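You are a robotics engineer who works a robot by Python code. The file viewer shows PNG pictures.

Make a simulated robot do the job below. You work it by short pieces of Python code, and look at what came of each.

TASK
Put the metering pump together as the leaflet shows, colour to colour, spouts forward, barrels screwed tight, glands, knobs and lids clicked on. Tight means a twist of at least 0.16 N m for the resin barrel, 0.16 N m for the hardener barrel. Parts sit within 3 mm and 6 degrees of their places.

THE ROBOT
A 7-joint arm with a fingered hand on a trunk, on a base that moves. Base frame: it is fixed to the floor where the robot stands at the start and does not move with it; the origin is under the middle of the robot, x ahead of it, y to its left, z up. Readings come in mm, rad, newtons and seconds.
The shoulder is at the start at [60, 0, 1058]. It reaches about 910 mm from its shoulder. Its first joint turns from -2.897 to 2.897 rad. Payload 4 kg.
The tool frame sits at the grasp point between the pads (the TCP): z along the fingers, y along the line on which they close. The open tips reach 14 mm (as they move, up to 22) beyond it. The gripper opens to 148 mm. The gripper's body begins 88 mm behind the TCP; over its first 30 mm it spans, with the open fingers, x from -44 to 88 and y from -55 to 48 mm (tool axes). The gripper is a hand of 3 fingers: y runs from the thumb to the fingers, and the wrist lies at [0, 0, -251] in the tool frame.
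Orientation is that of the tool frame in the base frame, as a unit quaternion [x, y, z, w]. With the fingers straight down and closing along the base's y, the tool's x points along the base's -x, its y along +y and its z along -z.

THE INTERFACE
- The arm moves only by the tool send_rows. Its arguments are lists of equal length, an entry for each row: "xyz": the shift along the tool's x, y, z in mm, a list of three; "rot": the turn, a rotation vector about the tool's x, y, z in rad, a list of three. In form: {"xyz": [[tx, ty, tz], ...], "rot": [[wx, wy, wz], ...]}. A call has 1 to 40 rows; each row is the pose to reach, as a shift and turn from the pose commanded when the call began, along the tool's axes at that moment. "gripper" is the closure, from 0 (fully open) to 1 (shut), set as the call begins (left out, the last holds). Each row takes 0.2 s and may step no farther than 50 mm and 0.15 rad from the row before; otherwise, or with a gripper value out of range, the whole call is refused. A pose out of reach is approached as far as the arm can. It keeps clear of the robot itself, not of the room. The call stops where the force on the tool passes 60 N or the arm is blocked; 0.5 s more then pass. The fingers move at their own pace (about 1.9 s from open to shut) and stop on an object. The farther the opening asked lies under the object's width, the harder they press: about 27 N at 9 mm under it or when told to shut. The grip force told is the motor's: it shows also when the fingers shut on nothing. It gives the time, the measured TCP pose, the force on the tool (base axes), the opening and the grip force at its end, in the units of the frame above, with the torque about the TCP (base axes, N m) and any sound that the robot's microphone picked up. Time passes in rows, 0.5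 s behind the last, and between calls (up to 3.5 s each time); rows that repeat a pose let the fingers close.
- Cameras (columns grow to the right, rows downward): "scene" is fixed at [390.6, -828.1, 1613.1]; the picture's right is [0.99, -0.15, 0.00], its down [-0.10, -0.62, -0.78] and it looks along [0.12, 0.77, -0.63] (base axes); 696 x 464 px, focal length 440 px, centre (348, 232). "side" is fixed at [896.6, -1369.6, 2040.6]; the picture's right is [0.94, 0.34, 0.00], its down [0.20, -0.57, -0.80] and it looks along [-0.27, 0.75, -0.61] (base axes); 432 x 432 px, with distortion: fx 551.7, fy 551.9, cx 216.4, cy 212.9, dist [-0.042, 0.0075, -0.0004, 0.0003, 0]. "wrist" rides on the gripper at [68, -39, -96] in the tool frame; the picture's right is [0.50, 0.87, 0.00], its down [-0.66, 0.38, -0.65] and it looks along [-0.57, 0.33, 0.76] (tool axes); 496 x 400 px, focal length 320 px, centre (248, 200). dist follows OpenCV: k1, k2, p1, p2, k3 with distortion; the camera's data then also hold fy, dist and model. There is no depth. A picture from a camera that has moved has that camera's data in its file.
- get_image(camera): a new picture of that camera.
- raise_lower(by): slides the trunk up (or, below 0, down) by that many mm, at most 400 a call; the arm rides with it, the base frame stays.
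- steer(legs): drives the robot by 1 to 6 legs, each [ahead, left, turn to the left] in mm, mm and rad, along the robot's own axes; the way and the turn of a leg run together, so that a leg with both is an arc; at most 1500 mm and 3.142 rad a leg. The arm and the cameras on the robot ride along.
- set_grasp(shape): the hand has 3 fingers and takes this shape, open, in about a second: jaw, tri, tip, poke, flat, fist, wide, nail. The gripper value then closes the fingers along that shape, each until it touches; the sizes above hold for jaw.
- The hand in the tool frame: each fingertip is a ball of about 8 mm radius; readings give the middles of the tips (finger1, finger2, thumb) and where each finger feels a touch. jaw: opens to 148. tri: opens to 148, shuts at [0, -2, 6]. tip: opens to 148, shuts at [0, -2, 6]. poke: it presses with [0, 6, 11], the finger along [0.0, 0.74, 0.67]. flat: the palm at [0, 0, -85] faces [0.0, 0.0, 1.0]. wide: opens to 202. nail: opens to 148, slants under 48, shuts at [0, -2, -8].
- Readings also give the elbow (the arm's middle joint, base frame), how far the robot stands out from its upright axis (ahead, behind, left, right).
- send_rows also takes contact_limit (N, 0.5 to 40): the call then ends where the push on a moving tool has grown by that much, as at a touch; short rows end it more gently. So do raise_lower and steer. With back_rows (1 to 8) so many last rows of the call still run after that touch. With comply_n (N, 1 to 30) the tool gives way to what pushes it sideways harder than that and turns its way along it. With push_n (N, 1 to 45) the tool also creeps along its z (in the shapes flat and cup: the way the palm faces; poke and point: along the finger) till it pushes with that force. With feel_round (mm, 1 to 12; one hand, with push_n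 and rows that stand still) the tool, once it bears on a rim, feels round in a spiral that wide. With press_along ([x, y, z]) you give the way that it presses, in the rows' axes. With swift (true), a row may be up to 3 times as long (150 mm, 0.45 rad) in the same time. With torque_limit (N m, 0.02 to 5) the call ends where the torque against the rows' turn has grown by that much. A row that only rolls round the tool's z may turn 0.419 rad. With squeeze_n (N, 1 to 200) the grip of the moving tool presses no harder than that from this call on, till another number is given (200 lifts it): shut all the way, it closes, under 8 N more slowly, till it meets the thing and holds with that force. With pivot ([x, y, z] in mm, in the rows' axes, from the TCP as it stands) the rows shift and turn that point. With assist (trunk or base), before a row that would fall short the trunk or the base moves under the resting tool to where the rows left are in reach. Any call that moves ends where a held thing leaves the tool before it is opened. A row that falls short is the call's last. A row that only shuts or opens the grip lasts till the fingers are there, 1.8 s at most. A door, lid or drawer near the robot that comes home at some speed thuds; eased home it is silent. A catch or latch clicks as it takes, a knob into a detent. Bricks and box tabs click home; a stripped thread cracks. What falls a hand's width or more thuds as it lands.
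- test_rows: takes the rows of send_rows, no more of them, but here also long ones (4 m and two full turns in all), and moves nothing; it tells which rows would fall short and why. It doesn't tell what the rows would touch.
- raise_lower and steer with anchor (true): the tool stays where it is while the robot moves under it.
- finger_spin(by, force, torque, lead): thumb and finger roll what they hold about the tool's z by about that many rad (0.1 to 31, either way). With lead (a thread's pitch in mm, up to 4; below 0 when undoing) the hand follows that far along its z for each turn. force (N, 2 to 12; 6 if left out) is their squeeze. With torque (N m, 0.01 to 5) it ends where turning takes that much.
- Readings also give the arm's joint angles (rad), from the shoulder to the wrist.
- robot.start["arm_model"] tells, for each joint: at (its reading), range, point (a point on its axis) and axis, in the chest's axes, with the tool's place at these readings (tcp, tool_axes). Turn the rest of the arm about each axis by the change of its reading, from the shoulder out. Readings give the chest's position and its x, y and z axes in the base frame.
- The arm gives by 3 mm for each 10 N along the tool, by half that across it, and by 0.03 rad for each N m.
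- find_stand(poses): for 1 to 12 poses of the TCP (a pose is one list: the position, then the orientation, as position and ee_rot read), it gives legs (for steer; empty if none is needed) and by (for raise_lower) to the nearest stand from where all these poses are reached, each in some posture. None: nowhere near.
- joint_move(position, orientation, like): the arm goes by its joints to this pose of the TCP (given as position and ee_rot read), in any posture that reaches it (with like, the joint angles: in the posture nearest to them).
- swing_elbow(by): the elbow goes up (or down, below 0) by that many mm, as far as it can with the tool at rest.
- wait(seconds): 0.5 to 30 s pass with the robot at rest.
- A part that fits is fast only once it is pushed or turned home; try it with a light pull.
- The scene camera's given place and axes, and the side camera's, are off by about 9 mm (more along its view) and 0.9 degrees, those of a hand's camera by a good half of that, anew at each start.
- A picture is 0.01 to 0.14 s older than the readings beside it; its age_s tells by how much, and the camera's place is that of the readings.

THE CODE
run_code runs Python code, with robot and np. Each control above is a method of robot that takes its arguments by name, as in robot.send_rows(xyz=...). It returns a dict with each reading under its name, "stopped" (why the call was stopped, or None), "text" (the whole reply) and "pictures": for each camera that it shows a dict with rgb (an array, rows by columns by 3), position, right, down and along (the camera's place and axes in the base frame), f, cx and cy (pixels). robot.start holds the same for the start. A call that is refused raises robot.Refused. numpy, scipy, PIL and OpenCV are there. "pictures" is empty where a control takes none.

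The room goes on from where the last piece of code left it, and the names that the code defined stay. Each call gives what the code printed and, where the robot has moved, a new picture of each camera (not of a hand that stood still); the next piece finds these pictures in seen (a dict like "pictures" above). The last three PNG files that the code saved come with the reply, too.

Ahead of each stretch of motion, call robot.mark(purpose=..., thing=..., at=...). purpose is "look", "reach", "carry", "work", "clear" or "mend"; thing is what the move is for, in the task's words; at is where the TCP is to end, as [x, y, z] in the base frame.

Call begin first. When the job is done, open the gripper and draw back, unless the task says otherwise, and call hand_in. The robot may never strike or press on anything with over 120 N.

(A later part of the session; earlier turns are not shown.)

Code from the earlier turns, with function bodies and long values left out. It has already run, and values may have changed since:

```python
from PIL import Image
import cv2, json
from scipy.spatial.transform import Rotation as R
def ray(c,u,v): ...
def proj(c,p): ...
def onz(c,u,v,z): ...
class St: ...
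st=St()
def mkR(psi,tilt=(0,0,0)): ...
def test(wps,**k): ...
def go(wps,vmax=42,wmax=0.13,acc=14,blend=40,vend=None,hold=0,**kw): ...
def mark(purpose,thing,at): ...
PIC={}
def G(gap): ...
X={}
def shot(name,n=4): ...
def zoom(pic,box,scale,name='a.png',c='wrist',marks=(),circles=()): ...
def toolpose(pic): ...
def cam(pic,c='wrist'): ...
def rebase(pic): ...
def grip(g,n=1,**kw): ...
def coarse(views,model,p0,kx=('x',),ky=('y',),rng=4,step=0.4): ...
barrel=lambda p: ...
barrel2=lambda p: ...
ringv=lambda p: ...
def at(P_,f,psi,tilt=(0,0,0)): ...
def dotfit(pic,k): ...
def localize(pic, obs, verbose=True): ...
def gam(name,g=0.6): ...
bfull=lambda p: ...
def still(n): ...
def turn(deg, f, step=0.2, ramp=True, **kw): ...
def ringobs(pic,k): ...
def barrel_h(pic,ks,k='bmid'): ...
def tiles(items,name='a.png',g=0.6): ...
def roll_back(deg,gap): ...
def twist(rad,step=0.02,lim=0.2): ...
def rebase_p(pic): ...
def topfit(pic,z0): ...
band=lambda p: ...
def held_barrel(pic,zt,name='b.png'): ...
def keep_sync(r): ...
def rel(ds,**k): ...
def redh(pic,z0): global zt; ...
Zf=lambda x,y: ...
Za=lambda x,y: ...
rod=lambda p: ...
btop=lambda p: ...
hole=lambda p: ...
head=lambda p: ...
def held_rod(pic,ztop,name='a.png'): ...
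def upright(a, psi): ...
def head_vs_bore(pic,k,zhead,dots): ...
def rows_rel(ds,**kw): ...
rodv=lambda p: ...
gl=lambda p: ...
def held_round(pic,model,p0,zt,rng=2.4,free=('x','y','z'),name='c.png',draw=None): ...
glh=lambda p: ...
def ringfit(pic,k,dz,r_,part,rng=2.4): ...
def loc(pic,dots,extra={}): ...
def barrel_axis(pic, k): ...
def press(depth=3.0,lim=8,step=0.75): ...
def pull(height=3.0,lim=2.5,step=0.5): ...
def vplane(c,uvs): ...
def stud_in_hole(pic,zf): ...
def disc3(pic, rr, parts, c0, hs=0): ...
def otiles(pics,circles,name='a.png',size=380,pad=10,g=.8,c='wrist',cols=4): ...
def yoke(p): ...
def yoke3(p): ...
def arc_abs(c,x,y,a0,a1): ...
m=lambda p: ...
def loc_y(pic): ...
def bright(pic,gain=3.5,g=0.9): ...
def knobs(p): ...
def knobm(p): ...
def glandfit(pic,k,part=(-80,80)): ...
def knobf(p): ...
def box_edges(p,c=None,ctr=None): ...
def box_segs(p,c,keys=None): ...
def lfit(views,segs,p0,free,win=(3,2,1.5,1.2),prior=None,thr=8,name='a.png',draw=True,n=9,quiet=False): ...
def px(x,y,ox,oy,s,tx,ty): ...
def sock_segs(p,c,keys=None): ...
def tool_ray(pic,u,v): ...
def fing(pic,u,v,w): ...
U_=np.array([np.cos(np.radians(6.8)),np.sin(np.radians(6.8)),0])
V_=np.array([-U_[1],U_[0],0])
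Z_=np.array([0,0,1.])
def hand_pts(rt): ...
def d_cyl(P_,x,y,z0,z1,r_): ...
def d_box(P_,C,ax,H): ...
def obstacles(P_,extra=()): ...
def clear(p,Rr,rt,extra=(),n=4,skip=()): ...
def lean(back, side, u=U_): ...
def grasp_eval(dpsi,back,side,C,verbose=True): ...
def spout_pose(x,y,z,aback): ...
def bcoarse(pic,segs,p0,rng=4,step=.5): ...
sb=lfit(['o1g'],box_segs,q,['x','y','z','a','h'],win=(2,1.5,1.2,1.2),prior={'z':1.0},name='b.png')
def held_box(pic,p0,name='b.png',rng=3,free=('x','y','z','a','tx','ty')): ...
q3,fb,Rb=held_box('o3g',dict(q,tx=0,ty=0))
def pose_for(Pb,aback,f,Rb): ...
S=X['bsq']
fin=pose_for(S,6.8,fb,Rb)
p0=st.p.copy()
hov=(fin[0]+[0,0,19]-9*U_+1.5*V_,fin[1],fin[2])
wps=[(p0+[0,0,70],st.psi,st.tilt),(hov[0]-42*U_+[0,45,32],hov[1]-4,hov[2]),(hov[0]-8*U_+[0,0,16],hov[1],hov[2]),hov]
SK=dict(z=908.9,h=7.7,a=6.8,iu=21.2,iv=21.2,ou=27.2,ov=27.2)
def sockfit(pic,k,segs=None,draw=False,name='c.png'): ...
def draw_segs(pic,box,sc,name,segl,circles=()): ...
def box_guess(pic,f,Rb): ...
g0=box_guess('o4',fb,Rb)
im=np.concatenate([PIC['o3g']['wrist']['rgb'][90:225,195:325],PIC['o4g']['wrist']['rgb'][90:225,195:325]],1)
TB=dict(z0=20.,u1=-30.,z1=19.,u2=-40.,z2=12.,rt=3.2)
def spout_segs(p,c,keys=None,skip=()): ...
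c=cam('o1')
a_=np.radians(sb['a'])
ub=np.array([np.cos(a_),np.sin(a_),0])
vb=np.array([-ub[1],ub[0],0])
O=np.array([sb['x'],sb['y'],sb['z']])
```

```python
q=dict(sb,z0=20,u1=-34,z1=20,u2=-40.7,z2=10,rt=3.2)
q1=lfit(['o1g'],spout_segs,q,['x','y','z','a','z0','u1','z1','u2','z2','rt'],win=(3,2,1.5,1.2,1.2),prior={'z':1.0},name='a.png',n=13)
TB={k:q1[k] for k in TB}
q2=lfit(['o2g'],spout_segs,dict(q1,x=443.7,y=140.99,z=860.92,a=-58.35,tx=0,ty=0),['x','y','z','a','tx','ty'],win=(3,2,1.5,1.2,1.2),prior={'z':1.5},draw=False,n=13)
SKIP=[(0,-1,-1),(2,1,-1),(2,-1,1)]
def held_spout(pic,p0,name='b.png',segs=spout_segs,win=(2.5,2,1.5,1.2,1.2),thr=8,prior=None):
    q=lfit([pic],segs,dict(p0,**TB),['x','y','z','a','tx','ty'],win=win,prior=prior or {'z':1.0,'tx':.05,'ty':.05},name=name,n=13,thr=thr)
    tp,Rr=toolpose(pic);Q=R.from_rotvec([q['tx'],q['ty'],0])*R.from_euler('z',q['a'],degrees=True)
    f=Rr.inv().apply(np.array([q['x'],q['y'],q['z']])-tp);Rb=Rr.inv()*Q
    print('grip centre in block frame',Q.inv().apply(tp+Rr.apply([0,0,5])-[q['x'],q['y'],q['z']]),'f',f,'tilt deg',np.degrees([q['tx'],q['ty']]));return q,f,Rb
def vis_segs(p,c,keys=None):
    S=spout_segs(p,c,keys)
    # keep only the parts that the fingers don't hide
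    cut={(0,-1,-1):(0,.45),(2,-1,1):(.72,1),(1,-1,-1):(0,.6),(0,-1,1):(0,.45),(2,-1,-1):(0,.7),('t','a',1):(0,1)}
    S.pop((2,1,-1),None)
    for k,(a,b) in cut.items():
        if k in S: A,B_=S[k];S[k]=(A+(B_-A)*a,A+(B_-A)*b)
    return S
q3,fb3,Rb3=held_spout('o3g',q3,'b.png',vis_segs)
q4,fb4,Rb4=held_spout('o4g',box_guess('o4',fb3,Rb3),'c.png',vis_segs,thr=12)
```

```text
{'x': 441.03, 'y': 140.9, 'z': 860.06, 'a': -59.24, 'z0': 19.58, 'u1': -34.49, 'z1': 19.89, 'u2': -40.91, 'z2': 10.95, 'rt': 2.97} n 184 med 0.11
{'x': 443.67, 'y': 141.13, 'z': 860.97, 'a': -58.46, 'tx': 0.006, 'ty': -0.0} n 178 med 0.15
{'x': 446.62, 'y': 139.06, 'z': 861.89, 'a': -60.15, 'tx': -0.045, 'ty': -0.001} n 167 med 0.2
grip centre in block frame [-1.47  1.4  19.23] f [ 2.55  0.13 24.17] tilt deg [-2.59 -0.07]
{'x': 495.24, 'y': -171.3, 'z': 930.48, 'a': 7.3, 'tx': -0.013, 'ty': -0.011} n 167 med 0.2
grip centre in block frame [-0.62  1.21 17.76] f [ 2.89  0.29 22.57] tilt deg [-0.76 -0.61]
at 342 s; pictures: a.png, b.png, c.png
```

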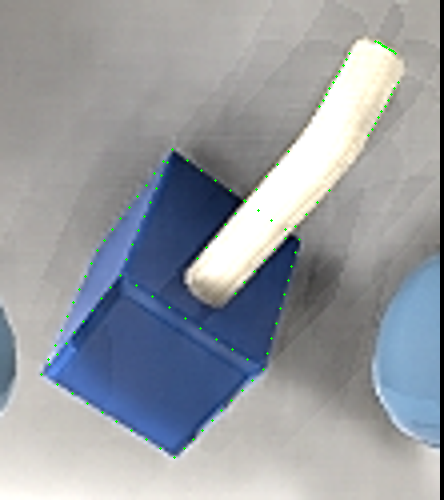

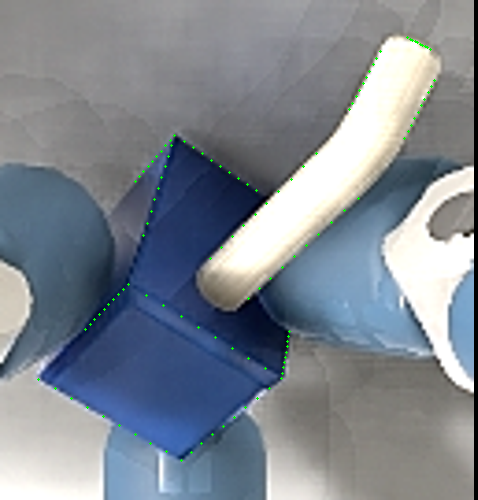

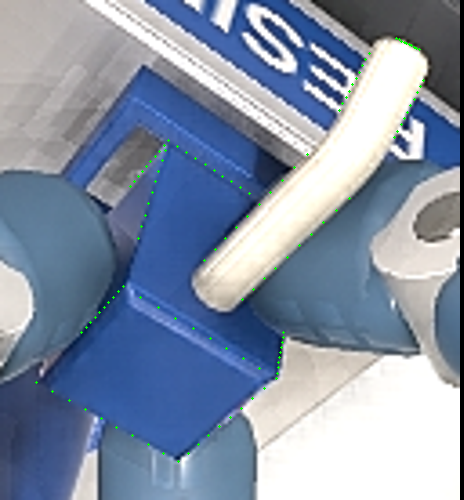

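```python
g=box_guess('o4',np.array([2.7,0.25,23.1]),Rb4)
q4,fb,Rb=held_spout('o4g',g,'c.png',vis_segs,thr=12,prior={'z':0.05,'tx':.03,'ty':.03})
rebase('o4')
tg=pose_for(S+[0,0,7.7+2.2],6.8,fb,Rb);print(tg,st.p,st.psi,st.tilt)
print(clear(tg[0],mkR(*tg[1:]),17.5))
r=go([(tg[0]+[0,0,4]-2*U_,tg[1],tg[2]),tg],acc=3,vend=1.5,blend=3)
shot('o5')
loc('o5',['rsq'],{'rsqt':sockfit('o5','rsq'),'bgt':glandfit('o5','bgt',(-100,100))})
bright('o5',1.6)
g=box_guess('o5',fb,Rb);c=cam('o5')
print('block rel socket u,v,z',(np.array([g['x'],g['y'],g['z']])-S)@np.array([U_,V_,Z_]).T,g['a'],np.degrees([g['tx'],g['ty']]))
draw_segs('o5g',(195,100,305,200),10,'a.png',[(sock_segs(dict(SK,x=S[0],y=S[1]),c),(255,255,0)),(box_segs(g,c),(0,255,0))])
```

```text
{'x': 495.65, 'y': -171.16, 'z': 930.02, 'a': 7.15, 'tx': -0.016, 'ty': -0.017} n 166 med 0.21
grip centre in block frame [-0.94  1.04 18.24] f [ 2.56  0.41 23.11] tilt deg [-0.94 -0.98]
(array([ 504.57, -169.52,  941.95]), np.float64(10.410508813437737), array([-0.05, -0.2 , -0.  ])) [ 493.2  -169.63  953.09] 10.8315738673373 [-0.06 -0.22 -0.  ]
[(2.1, 'bgland', 'f2'), (5.6, 'yoke', 'f2'), (5.9, 'bbarrel', 'f2'), (8.8, 'bsock', 'f1')]
t 342.9 stop None pos [504.9, -170.2, 941.8] F [0.2, -0.8, 0.4] T [0.0, -0.02, -0.02] gap 22.4 ff 10.8
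   q [-0.075, -0.017, -0.073, 2.393, -0.089, 0.564, -1.679] tips [[14.8, 8.0, 4.7], [-15.6, 9.2, 5.1], [-0.1, -16.2, 4.8]]
    {'touch': [[11.7, 6.7, 5.9], [-11.0, 7.8, 5.0], [0.5, -11.9, 4.4]], "joints allow a turn about the tool's z of": [4.712, -1.222]}
o5 PE [ 0.63 -0.46 -0.37  1.02  0.58 -1.92] res [-0.05  0.02  0.08 -0.01] tool [ 505.73 -169.3   942.27]
block rel socket u,v,z [ 1.27  0.02 10.23] 6.998803232274929 [-0.12 -0.22]
at 343 s; pictures: scene, wrist, side, c.png, a.png
```

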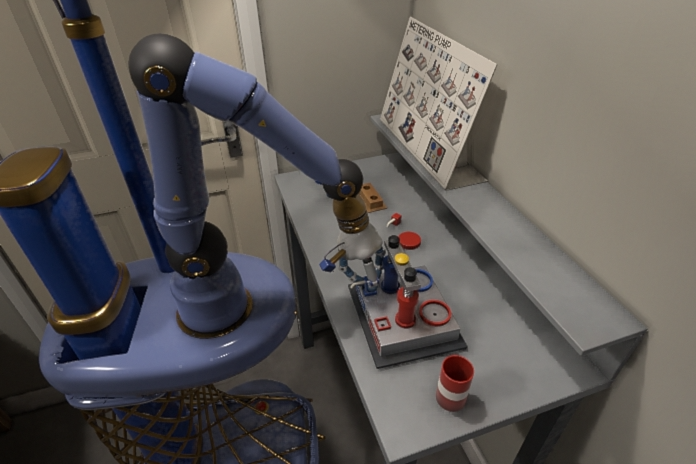

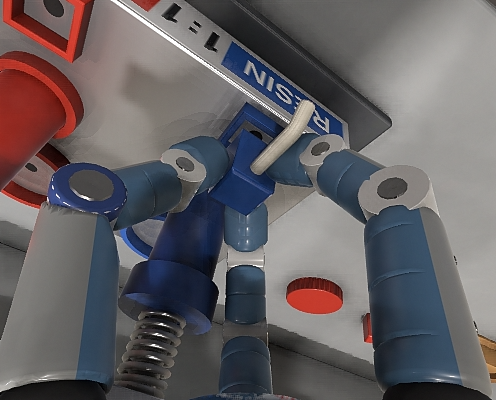

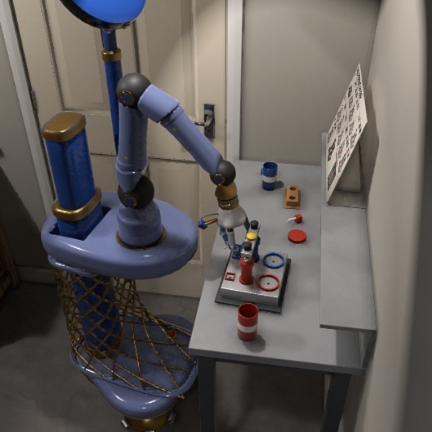

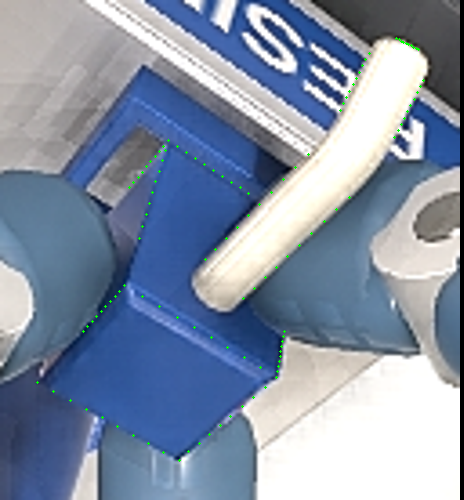

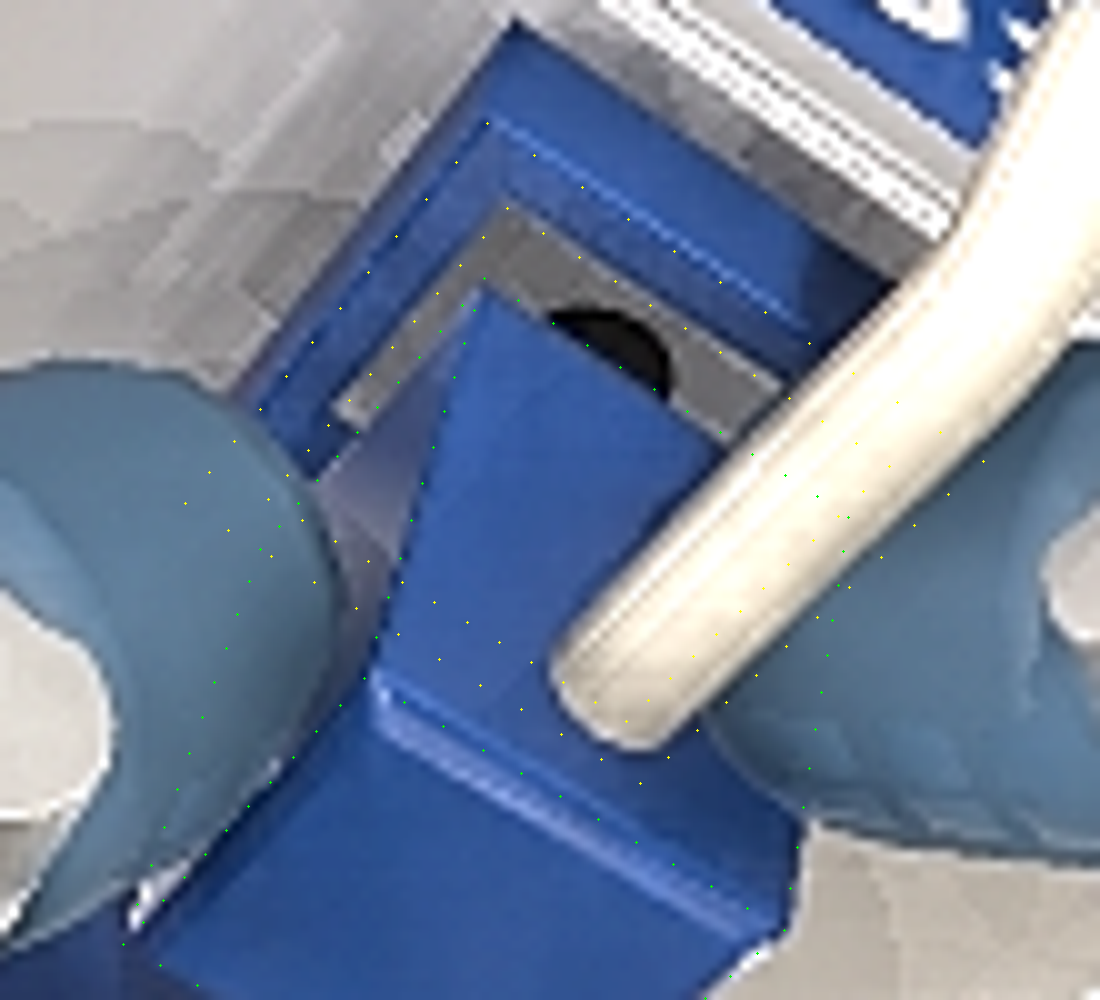

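```python
d=-1.7*U_-0.1*V_
dz=[0.3,1,2,3,4,5.2,6.5,7.8,9,10,11]
r=rows_rel([d+[0,0,-z] for z in dz],contact_limit=2.5)
shot('o6')
def loc_b(pic,k='bsq'):
    ex={'bgt':glandfit(pic,'bgt',(-100,100)),'rsqt':sockfit(pic,'rsq')}
    loc(pic,['rsq'],ex);bright(pic,1.6)
    g=box_guess(pic,fb,Rb);c=cam(pic);S=X[k]
    print('block rel socket u,v,z',(np.array([g['x'],g['y'],g['z']])-S)@np.array([U_,V_,Z_]).T,g['a'],np.degrees([g['tx'],g['ty']]))
    draw_segs(pic+'g',(195,100,305,200),10,'a.png',[(sock_segs(dict(SK,x=S[0],y=S[1]),c),(255,255,0)),(box_segs(g,c),(0,255,0))])
loc_b('o6')
```

```text
t 344.5 stop stopped in row 6: the force on the tool changed by as much as was asked; the commanded pose now lies on the row's line, as far along as the tool got pos [501.5, -167.4, 938.0] F [0.6, 0.0, 1.2] T [0.02, 0.03, -0.01] gap 22.9 ff 11.1
   q [-0.073, -0.016, -0.073, 2.405, -0.091, 0.55, -1.679] tips [[14.3, 9.1, 4.8], [-15.6, 9.2, 5.1], [-0.1, -16.2, 4.8]]
    {'touch': [[9.9, 8.7, 5.6], [-10.7, 8.1, 5.0], [-0.3, -10.8, 3.8]], "joints allow a turn about the tool's z of": [4.538, -1.222], 'stopped in row 6': "the force on the tool changed by as much as was asked; the commanded pose now lies on the row's line, as far along as the tool got"}
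o6 PE [-0.82  0.17  0.71  1.07 -0.47 -2.55] res [-0.05 -0.08  0.02 -0.09 -0.05  0.16] tool [ 503.05 -169.54  938.72]
block rel socket u,v,z [-1.4   0.08  6.68] 6.842184430037143 [-0.17 -0.28]
at 345 s; pictures: scene, wrist, side, a.png
```

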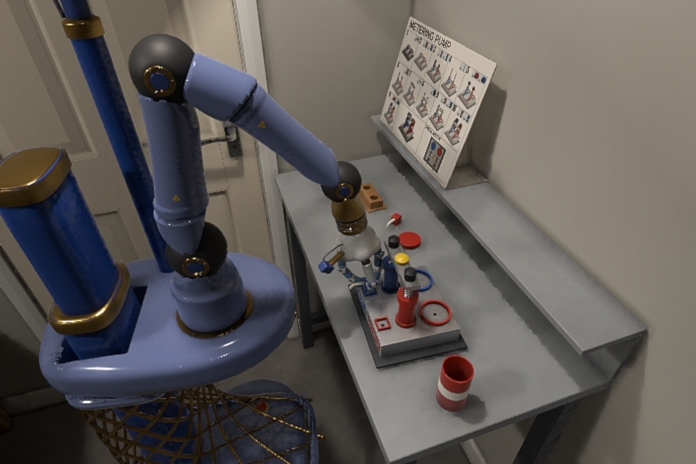

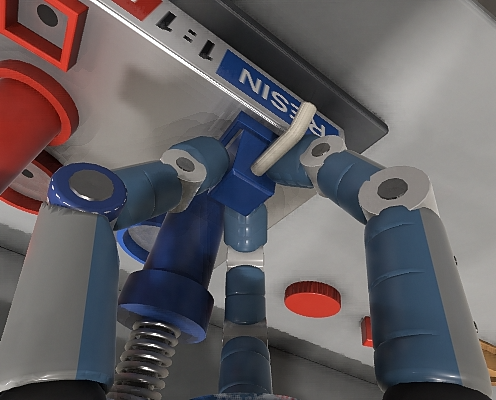

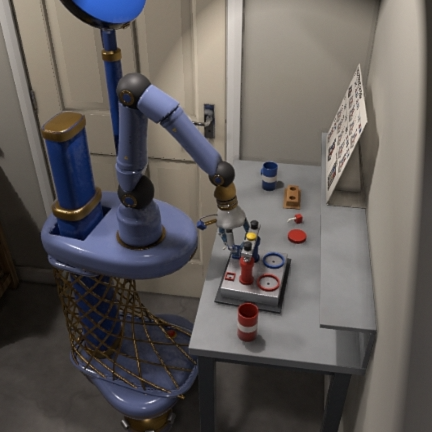

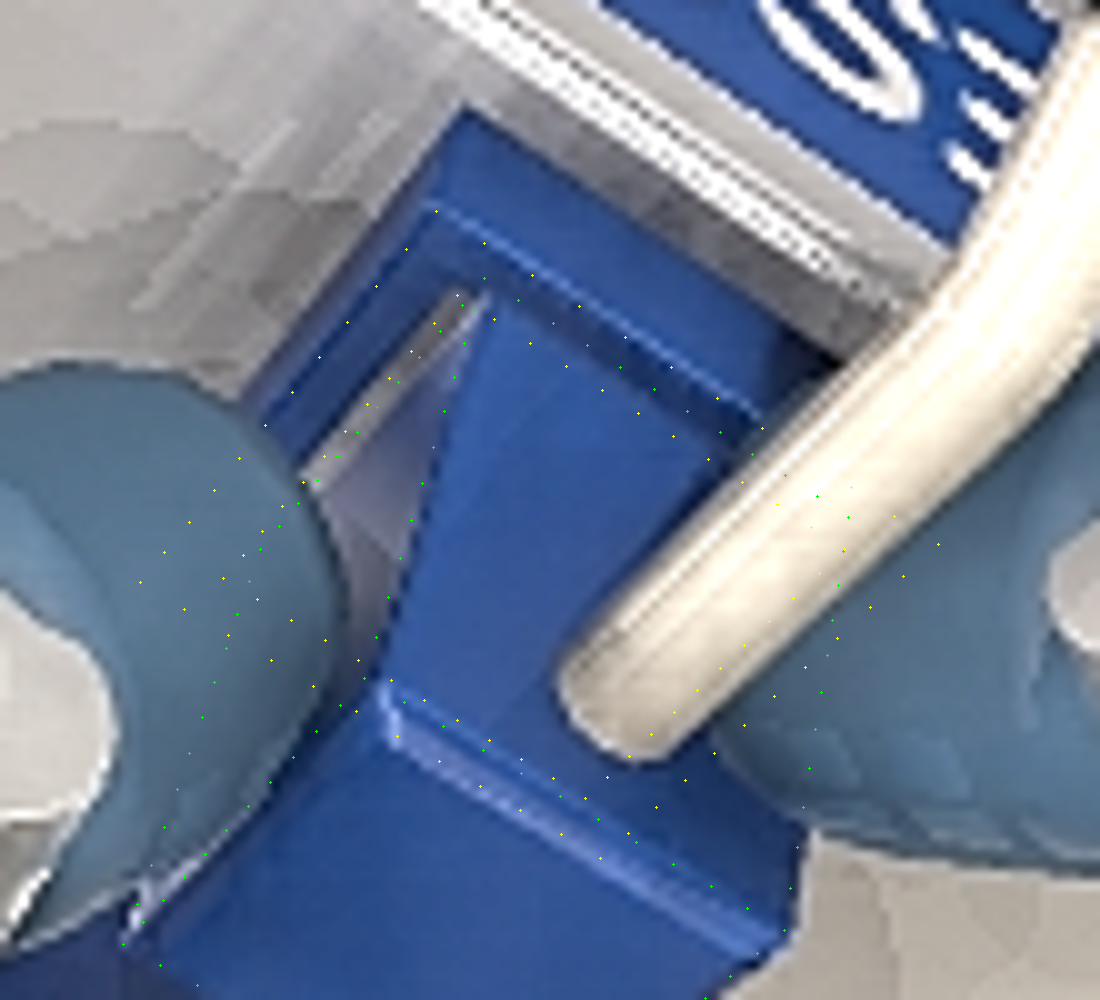

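```python
c=cam('o6');M3=np.array([U_,V_,Z_])
for nm,uv in (('block corner',(491,291)),('block side edge',(322,490)),('block front edge',(700,437)),('sock inner corner',(452,287)),('sock inner side',(306,468)),('sock outer corner',(430,202)),('sock outer front',(755,412))):
    print(nm,(onz(c,195+uv[0]/10,100+uv[1]/10,916.6)-S)@M3.T)
a=PIC['o6']['wrist']['rgb'][115:160,220:280].astype(float)
a=np.clip((a-[0,10,40])*[5,4,2.6],0,255).astype(np.uint8)
Image.fromarray(a).resize((1080,810),Image.BICUBIC).save('b.png')
```

```text
block corner [-11.74  -9.59   7.68]
block side edge [ 2.7  -9.69  7.68]
block front edge [-11.38   1.88   7.68]
sock inner corner [-10.8  -11.02   7.68]
sock inner side [  2.1  -10.92   7.68]
sock outer corner [-13.82 -14.06   7.68]
sock outer front [-14.09   2.93   7.68]
at 345 s; pictures: b.png
```

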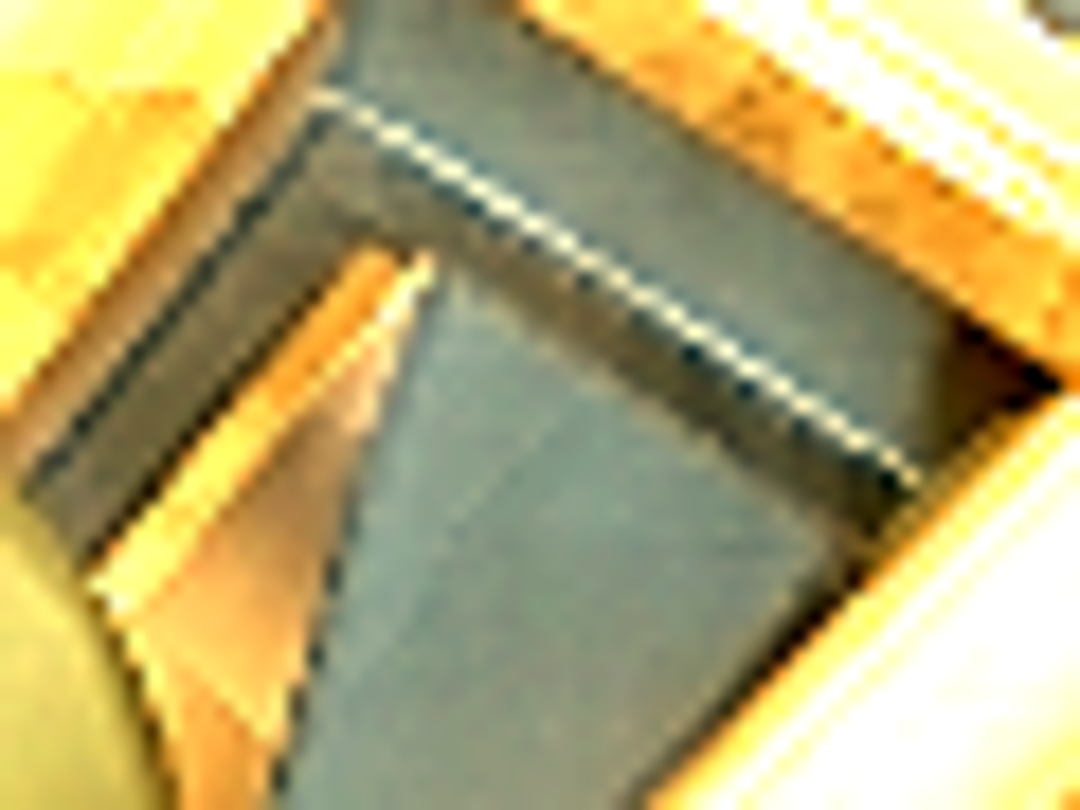

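```python
pa=st.R.inv().apply([0,0,-1.]).round(4).tolist()
path=[(0.5,-0.4),(1.0,-0.7),(1.4,-0.7),(1.7,-0.7),(1.7,-0.7),(1.4,-0.7),(1.4,-0.7),(1.4,-0.7),(1.4,-0.7),(1.4,-0.7)]
r=rows_rel([a*U_+b*V_ for a,b in path],push_n=3,press_along=pa)
shot('o7');loc_b('o7')
```

```text
t 346.8 stop None pos [505.6, -168.8, 933.0] F [0.7, -0.6, 1.5] T [0.0, 0.0, 0.0] gap 22.9 ff 10.9
   q [-0.072, 0.005, -0.075, 2.407, -0.091, 0.529, -1.681] tips [[14.3, 9.1, 4.8], [-15.6, 9.2, 5.1], [-0.1, -16.2, 4.8]]
    {'mean force': [-0.08, 0.17, 0.29], 'touch': [[10.7, 6.4, 5.8], [-10.9, 8.4, 3.6], [-0.3, -11.4, 4.0]], "joints allow a turn about the tool's z of": [4.538, -1.222]}
o7 PE [-0.78  0.12 -0.44  3.22 -1.2  -5.77] res [-0.31 -0.26  0.19 -0.08  0.1   0.31] tool [ 505.39 -169.91  932.72]
block rel socket u,v,z [ 0.83 -0.58  0.68] 6.960804641547897 [-0.23 -0.17]
at 347 s; pictures: scene, wrist, side, a.png
```

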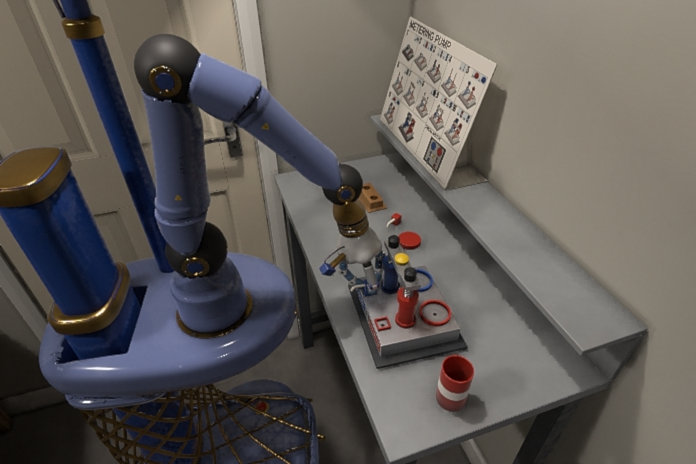

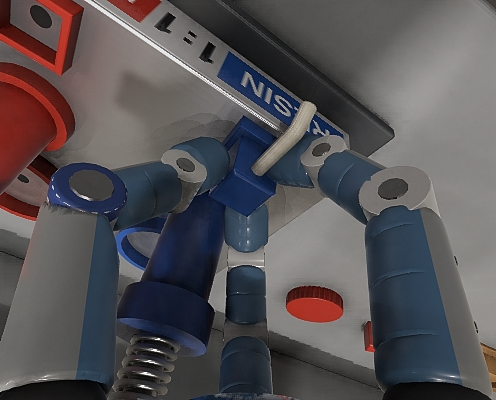

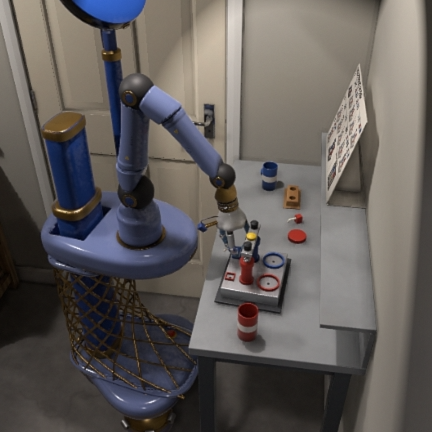

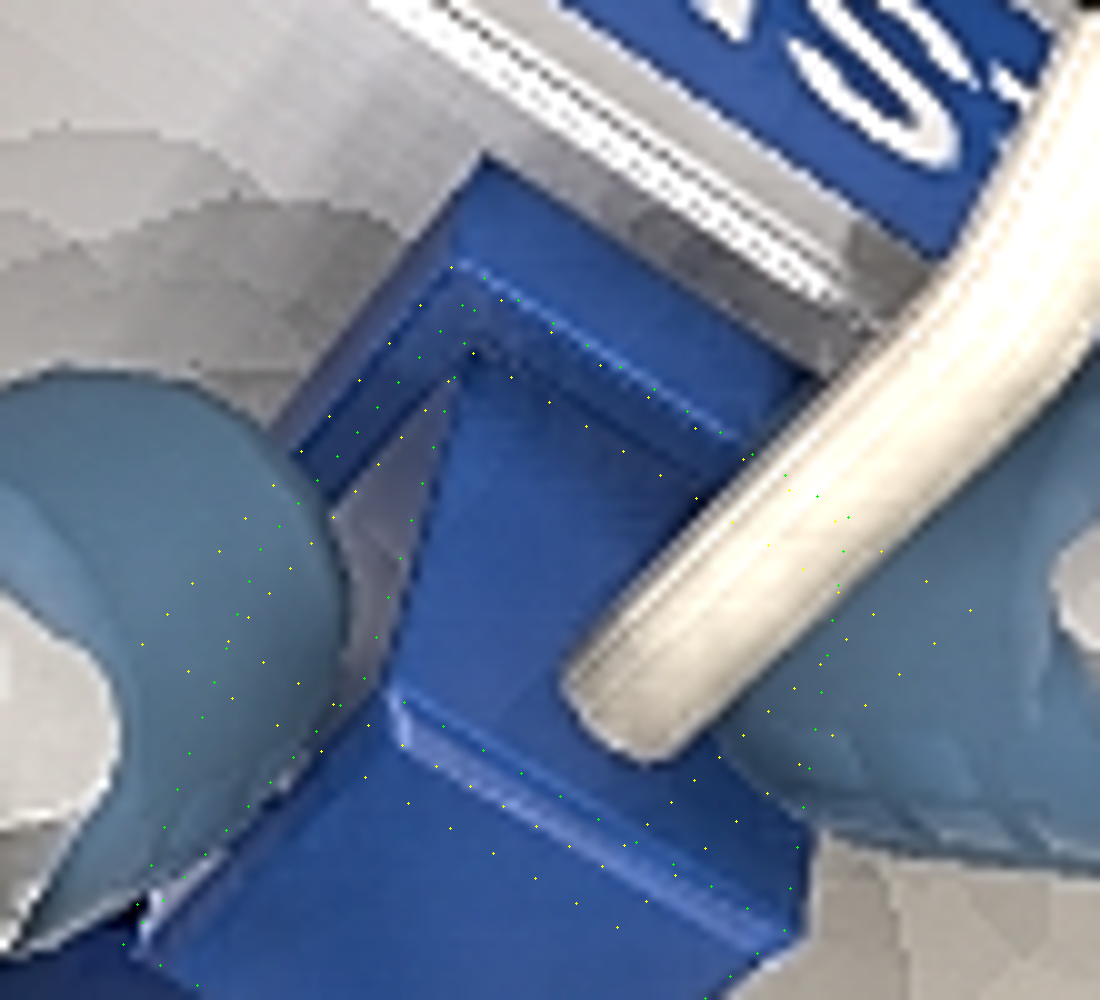

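```python
mark('work','blue spout',st.p+[0,0,-1.5])
r=press(4.5,5,0.75)
shot('o8');loc_b('o8')
q,f_,R_=held_spout('o8g',box_guess('o8',fb,Rb),'c.png',lambda p,c,keys=None:{k:v for k,v in vis_segs(p,c,keys).items() if k not in((0,-1,-1),(1,-1,-1))},thr=12,prior={'z':1,'tx':.03,'ty':.03})
print((np.array([q['x'],q['y'],q['z']])-S)@M3.T)
```

```text
t 348.1 stop stopped in row 4: the force on the tool changed by as much as was asked; the commanded pose now lies on the row's line, as far along as the tool got pos [504.6, -169.8, 932.1] F [0.2, 0.5, 2.6] T [-0.03, 0.0, 0.0] gap 23.5 ff 11.5
   q [-0.072, 0.003, -0.075, 2.409, -0.091, 0.527, -1.681] tips [[14.3, 9.1, 4.8], [-15.6, 9.2, 5.1], [-0.1, -16.2, 4.8]]
    {'touch': [[10.7, 7.0, 5.7], [-11.2, 7.9, 4.5], [-0.3, -11.3, 3.8]], "joints allow a turn about the tool's z of": [4.538, -1.222], 'stopped in row 4': "the force on the tool changed by as much as was asked; the commanded pose now lies on the row's line, as far along as the tool got"}
  press went 0.9
o8 PE [-0.76 -1.2   0.4   1.83 -0.55 -1.08] res [ 0.05  0.02  0.03 -0.07 -0.11  0.01] tool [ 504.82 -170.22  932.47]
block rel socket u,v,z [ 0.27 -0.77  0.43] 6.80286834698112 [-0.06 -0.27]
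{'x': 507.14, 'y': -170.65, 'z': 909.94, 'a': 6.49, 'tx': 0.011, 'ty': -0.012} n 137 med 0.22
grip centre in block frame [-1.04  0.51 17.65] f [ 2.15  1.06 22.53] tilt deg [ 0.64 -0.7 ]
[ 0.53 -0.04  1.03]
at 348 s; pictures: scene, wrist, side, a.png, c.png
```

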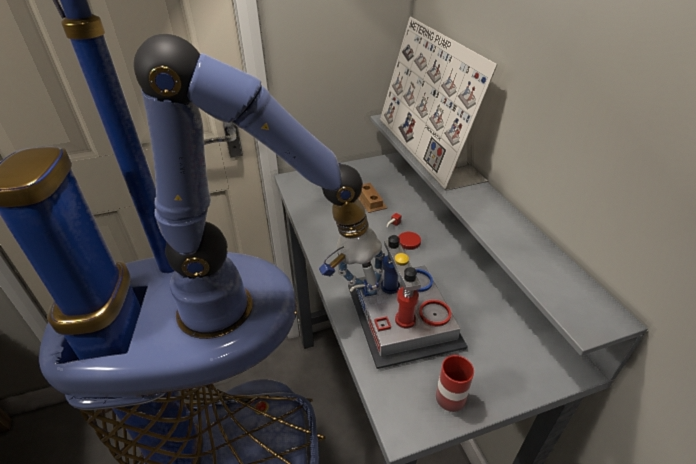

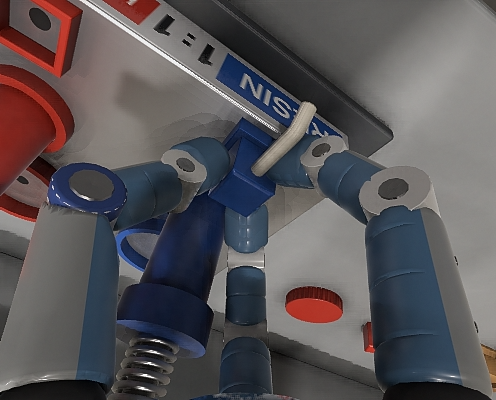

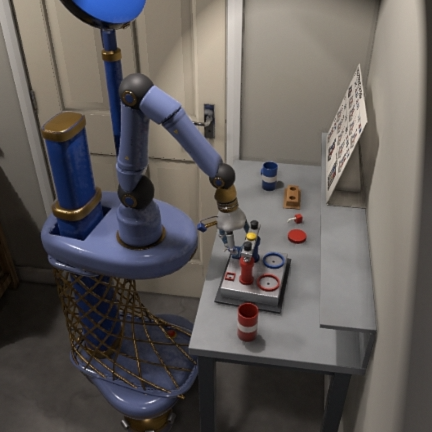

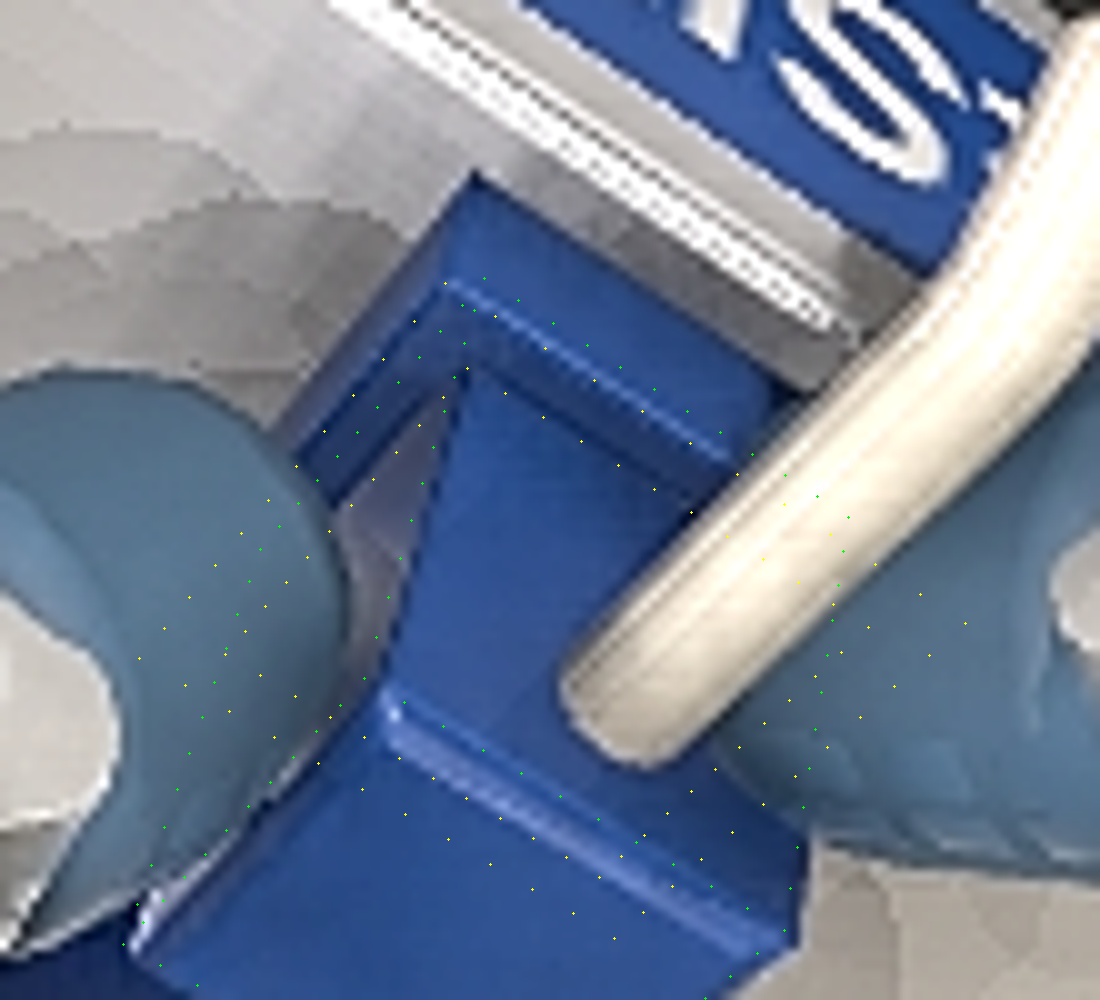

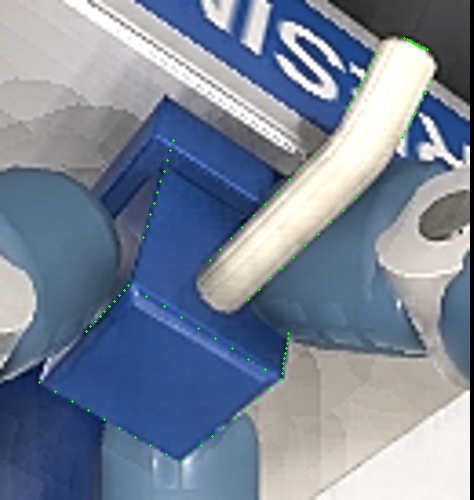

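```python
def spout_clear(p,Rr,rt,P0,aback):
    H,lab=hand_pts(rt);W=Rr.apply(H[:,:3])+p;Q=R.from_euler('z',aback,degrees=True);L=Q.inv().apply(W-P0)
    T_=np.array([[-10,0,19.7],[-34.5,0,19.9],[-41,0,11]]);T_=np.concatenate([np.linspace(a,b,12) for a,b in zip(T_[:-1],T_[1:])])
    dt=(np.linalg.norm(L[:,None]-T_[None],axis=2)-H[:,3:4]-3).min(1);db=d_box(L,np.array([0,0,13.]),np.eye(3),np.array([10,10,13.]))-H[:,3]
    return 'tube',round(float(dt.min()),1),str(lab[dt.argmin()]),'blk',round(float(db.min()),1),str(lab[db.argmin()])
tp,Rr=toolpose('o8')
for rt in (26,28):
    print(rt)
    for du,dv,dz in ((0,0,0),(-0.5,1.5,3),(-1.5,2.5,8),(-3,3,15),(-7,4,24),(-16,8,36)):
        p=tp+du*U_+dv*V_+dz*Z_;print('  ',(du,dv,dz),clear(p,Rr,rt,n=2),spout_clear(p,Rr,rt,S,6.8))
```

```text
26
   (0, 0, 0) [(2.4, 'bgland', 'f2'), (3.2, 'bsock', 'f1')] ('tube', 2.4, 'f1', 'blk', 3.6, 'f2')
   (-0.5, 1.5, 3) [(3.4, 'bgland', 'f2'), (5.3, 'bsock', 'f1')] ('tube', 2.6, 'f1', 'blk', 3.9, 'f2')
   (-1.5, 2.5, 8) [(4.0, 'bgland', 'f2'), (7.0, 'bbarrel', 'f2')] ('tube', 3.2, 'f1', 'blk', 4.3, 'f2')
   (-3, 3, 15) [(4.4, 'bgland', 'f2'), (7.1, 'yoke', 'f2')] ('tube', 5.9, 'f1', 'blk', 7.4, 'f2')
   (-7, 4, 24) [(7.0, 'bgland', 'f2'), (8.2, 'yoke', 'f2')] ('tube', 12.4, 'f1', 'blk', 14.0, 'f2')
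   (-16, 8, 36) [(14.7, 'yoke', 'f2'), (16.1, 'bgland', 'f2')] ('tube', 24.7, 'f1', 'blk', 24.2, 'th')
28
   (0, 0, 0) [(2.6, 'bgland', 'f2'), (4.0, 'bbarrel', 'f2')] ('tube', 3.3, 'f1', 'blk', 5.6, 'f2')
   (-0.5, 1.5, 3) [(3.6, 'bgland', 'f2'), (5.5, 'bbarrel', 'f2')] ('tube', 3.6, 'f1', 'blk', 5.9, 'f2')
   (-1.5, 2.5, 8) [(4.1, 'bgland', 'f2'), (6.9, 'bbarrel', 'f2')] ('tube', 4.1, 'f1', 'blk', 6.3, 'f2')
   (-3, 3, 15) [(4.4, 'bgland', 'f2'), (7.1, 'yoke', 'f2')] ('tube', 6.5, 'f1', 'blk', 9.0, 'f2')
   (-7, 4, 24) [(6.9, 'bgland', 'f2'), (8.2, 'yoke', 'f2')] ('tube', 12.7, 'f1', 'blk', 15.0, 'f2')
   (-16, 8, 36) [(14.6, 'yoke', 'f2'), (15.8, 'bgland', 'f2')] ('tube', 25.1, 'f1', 'blk', 24.9, 'th')
at 348 s; pictures: none, as the robot has not moved
```

```python
mark('clear','blue spout',st.p-16*U_+8*V_+[0,0,36])
r=grip(G(40))
shot('o9');loc_b('o9')
q,f_,R_=held_spout('o9g',dict(q,z=909.2),'c.png',lambda p,c,keys=None:{k:v for k,v in spout_segs(p,c,keys).items() if k not in((0,-1,-1),(1,-1,-1))},thr=12,prior={'z':1.5,'tx':.03,'ty':.03})
print((np.array([q['x'],q['y'],q['z']])-S)@M3.T)
GP=(4,15,6.5,(-1.0,1.6,21.2))
Rg,pg,rts=grasp_eval(*GP)
gp=spout_pose(630.5,115.5,860,41.1);print(gp)
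ax=-mkR(gp[1],gp[2]).apply([0,0,1]);p0=st.p.copy()
wps=[(p0-1.5*U_+2.5*V_+[0,0,9],st.psi,st.tilt),(p0-8*U_+4*V_+[0,0,26],st.psi,st.tilt),(p0-30*U_+30*V_+[0,0,45],st.psi+3,st.tilt),([520,-20,985],st.psi+18,(st.tilt+gp[2])/2),(gp[0]+ax*80,gp[1],gp[2]),(gp[0]+ax*28,gp[1],gp[2])]
out=test(wps,vend=6,acc=7,blend=[5,10,25,50,35])
for o in out: print(o[:4].round(0),clear(o[:3],mkR(o[3],o[4:]),28,n=1),spout_clear(o[:3],mkR(o[3],o[4:]),28,S,6.8))
```

```text
t 349.6 stop None pos [504.9, -169.2, 932.7] F [-0.2, -0.8, -0.2] T [0.02, 0.01, -0.02] gap 40.4 ff 0.3
   q [-0.072, 0.007, -0.075, 2.407, -0.091, 0.525, -1.681] tips [[25.1, 14.1, 5.8], [-23.9, 14.0, 6.5], [0.1, -27.0, 5.3]]
    {'mean force': [0.32, -0.03, 1.09], "joints allow a turn about the tool's z of": [4.538, -1.222]}
o9 PE [-0.48  0.29  0.23  1.64 -0.24 -3.32] res [-0.15 -0.12  0.09 -0.09  0.03  0.18] tool [ 505.51 -170.17  931.84]
block rel socket u,v,z [ 0.94 -0.84 -0.2 ] 6.901958632935398 [-0.2  -0.21]
{'x': 506.34, 'y': -170.78, 'z': 908.48, 'a': 9.24, 'tx': -0.004, 'ty': 0.021} n 149 med 0.16
grip centre in block frame [-0.15  0.33 18.46] f [ 3.75  1.26 23.04] tilt deg [-0.2   1.18]
[-0.29 -0.08 -0.43]
(4, 15, 6.5, [-1.0, 1.6, 21.2]) [(np.float64(17.2), [-10.0, 8.8, 16.4], 30), (np.float64(19.8), [10.0, 10.0, 24.2], 10), (np.float64(17.6), [-0.1, -10.0, 23.5], 8)] tube -1.9 
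       [[(0.7, 'rsock', 'f1'), (5.7, 'rgland', 'f2'), (7.5, 'rbarrel', 'f2')], [(3.4, 'rsock', 'f1')]]
(array([627.35, 115.62, 886.  ]), np.float64(45.1), array([ 0.09, -0.27,  0.  ]))
16 every row is in reach
fingertips at the last pose, as now bent (base frame): [[596.0, 106.0, 900.0], [628.0, 140.0, 912.0], [641.0, 94.0, 912.0]]
[ 503. -168.  938.   10.] [(4.1, 'bgland', 'f2')] ('tube', 3.8, 'f1', 'blk', 5.8, 'f2')
[ 499. -167.  951.   10.] [(5.8, 'bgland', 'f2')] ('tube', 9.0, 'f1', 'blk', 10.7, 'f2')
[ 488. -159.  964.   11.] [(19.8, 'yoke', 'f2')] ('tube', 25.1, 'f1', 'blk', 19.7, 'th')
[ 477. -139.  976.   14.] [(40.9, 'bgland', 'th')] ('tube', 34.1, 'th', 'blk', 32.1, 'th')
[ 485. -108.  979.   18.] [(30.4, 'bgland', 'th')] ('tube', 50.2, 'th', 'blk', 42.2, 'th')
[500. -71. 982.  22.] [(26.2, 'yoke', 'th')] ('tube', 79.0, 'th', 'blk', 67.4, 'th')
[516. -34. 983.  27.] [(52.2, 'yoke', 'th')] ('tube', 111.8, 'th', 'blk', 97.3, 'th')
[534.   0. 981.  31.] [(85.3, 'yoke', 'th')] ('tube', 147.5, 'th', 'blk', 131.5, 'th')
[555.  32. 976.  35.] [(93.7, 'yoke', 'cam')] ('tube', 161.8, 'cam', 'blk', 153.1, 'cam')
[573.  60. 971.  39.] [(91.1, 'bench', 'f1')] ('tube', 176.2, 'cam', 'blk', 164.8, 'cam')
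[589.  83. 967.  42.] [(82.1, 'shelf', 'th')] ('tube', 192.1, 'cam', 'blk', 178.9, 'cam')
[602. 101. 957.  44.] [(65.3, 'shelf', 'th')] ('tube', 202.6, 'cam', 'blk', 188.1, 'cam')
[611. 109. 942.  45.] [(55.8, 'shelf', 'th')] ('tube', 204.3, 'cam', 'blk', 189.1, 'cam')
[616. 112. 928.  45.] [(47.5, 'bench', 'f1')] ('tube', 202.1, 'cam', 'blk', 186.5, 'cam')
[618. 113. 918.  45.] [(37.6, 'bench', 'f1')] ('tube', 200.1, 'cam', 'blk', 184.3, 'cam')
[620. 113. 913.  45.] [(32.2, 'bench', 'f1')] ('tube', 199.2, 'cam', 'blk', 183.4, 'cam')
at 350 s; pictures: scene, wrist, side, a.png, c.png
```

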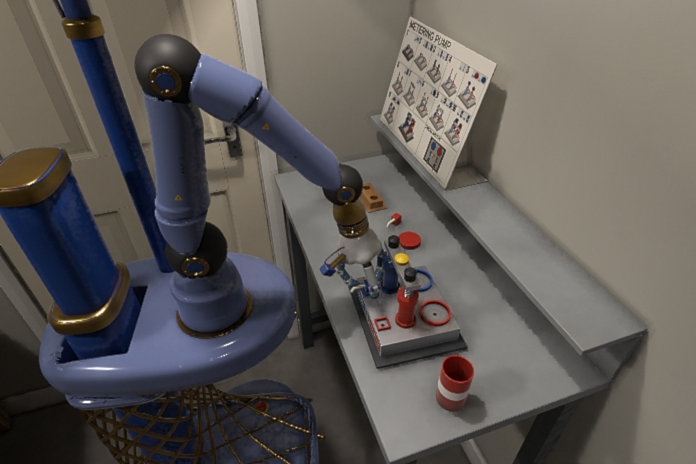

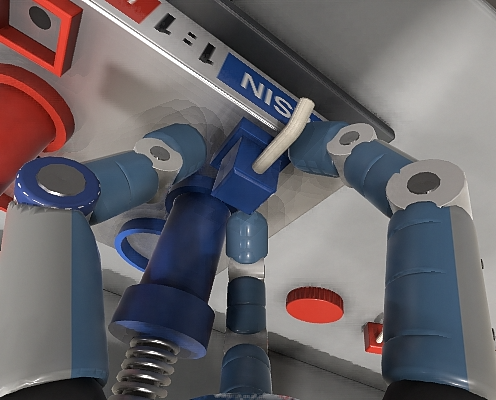

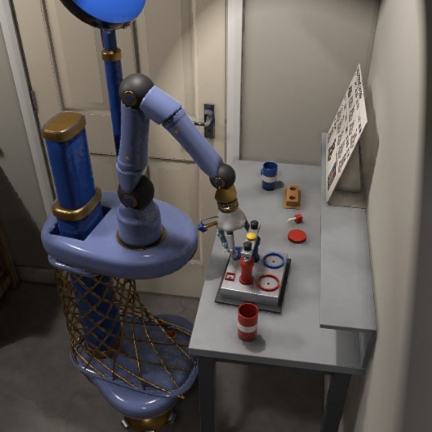

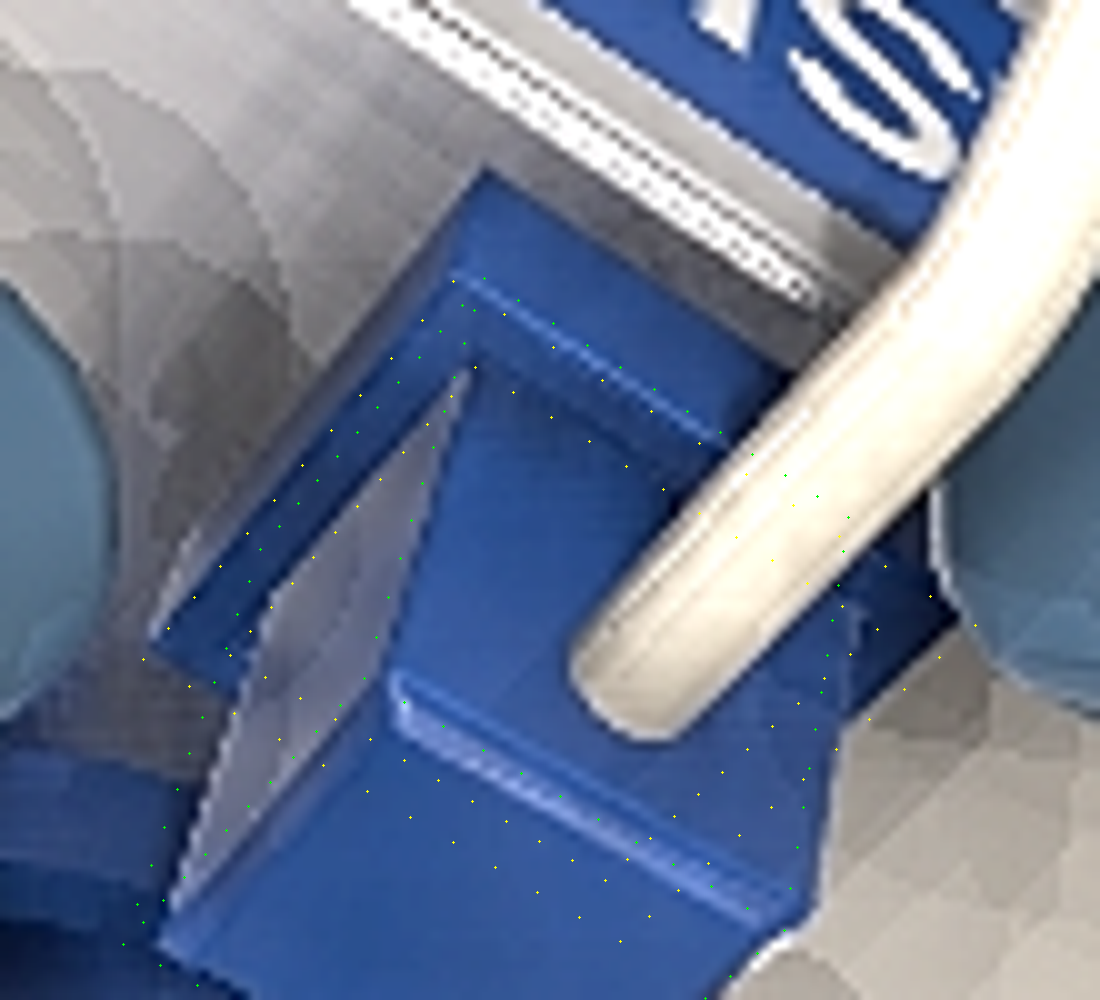

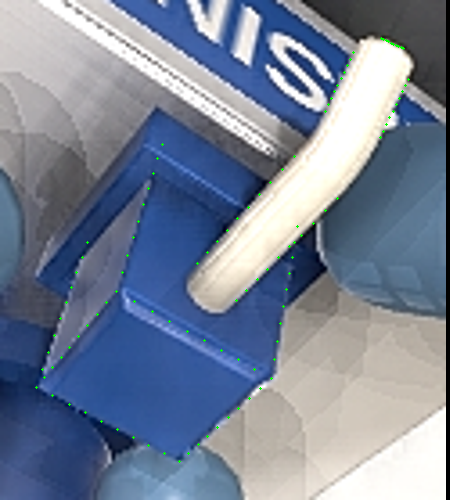

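```python
GP=(3,15,6.5,(-0.8,2.0,21.2))
Rg,pg,rts=grasp_eval(*GP)
gp=spout_pose(630.5,115.5,860,41.1)
ax=-mkR(gp[1],gp[2]).apply([0,0,1])
mark('reach','red spout',gp[0])
wps=[(p0-1.5*U_+2.5*V_+[0,0,9],st.psi,st.tilt),(p0-8*U_+4*V_+[0,0,26],st.psi,st.tilt),(p0-30*U_+30*V_+[0,0,45],st.psi+3,st.tilt),([520,-20,985],st.psi+18,(st.tilt+gp[2])/2),(gp[0]+ax*80,gp[1],gp[2]),(gp[0]+ax*28,gp[1],gp[2])]
r=go(wps,vend=6,acc=7,blend=[5,10,25,50,35])
shot('p1');bright('p1',1.4)
q=bcoarse('p1g',spout_segs,dict(x=630.5,y=115.5,z=860,a=41.1,lu=20,lv=20,h=26.2,**TB),rng=5)
sr=lfit(['p1g'],spout_segs,q,['x','y','z','a'],win=(3,2,1.5,1.2,1.2),prior={'z':1.0},name='b.png',n=13)
print(toolpose('p1')[0])
```

```text
(3, 15, 6.5, [-0.8, 2.0, 21.2]) [(np.float64(17.6), [-10.0, 9.7, 16.3], 31), (np.float64(19.4), [10.0, 10.0, 24.2], 11), (np.float64(18.0), [-0.2, -10.0, 23.4], 7)] tube -1.0 
       [[(0.6, 'rsock', 'f1'), (5.2, 'rgland', 'f2'), (7.1, 'rbarrel', 'f2')], [(3.1, 'rsock', 'f1')]]
t 353.2 stop None pos [620.3, 112.7, 913.7] F [0.4, 0.1, 0.3] T [0.01, -0.02, 0.0] gap 41.3 ff 0.0
   q [-0.412, 0.487, 0.211, 1.815, -0.319, 0.592, -1.508] tips [[24.2, 13.7, 5.2], [-23.9, 14.0, 6.5], [0.0, -27.5, 6.1]]
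    {"joints allow a turn about the tool's z of": [5.585, -2.094]}
{'x': 630.27, 'y': 117.12, 'z': 860.7, 'a': 40.91} n 176 med 0.17
[620.54 113.65 914.51]
at 353 s; pictures: scene, wrist, side, b.png
```

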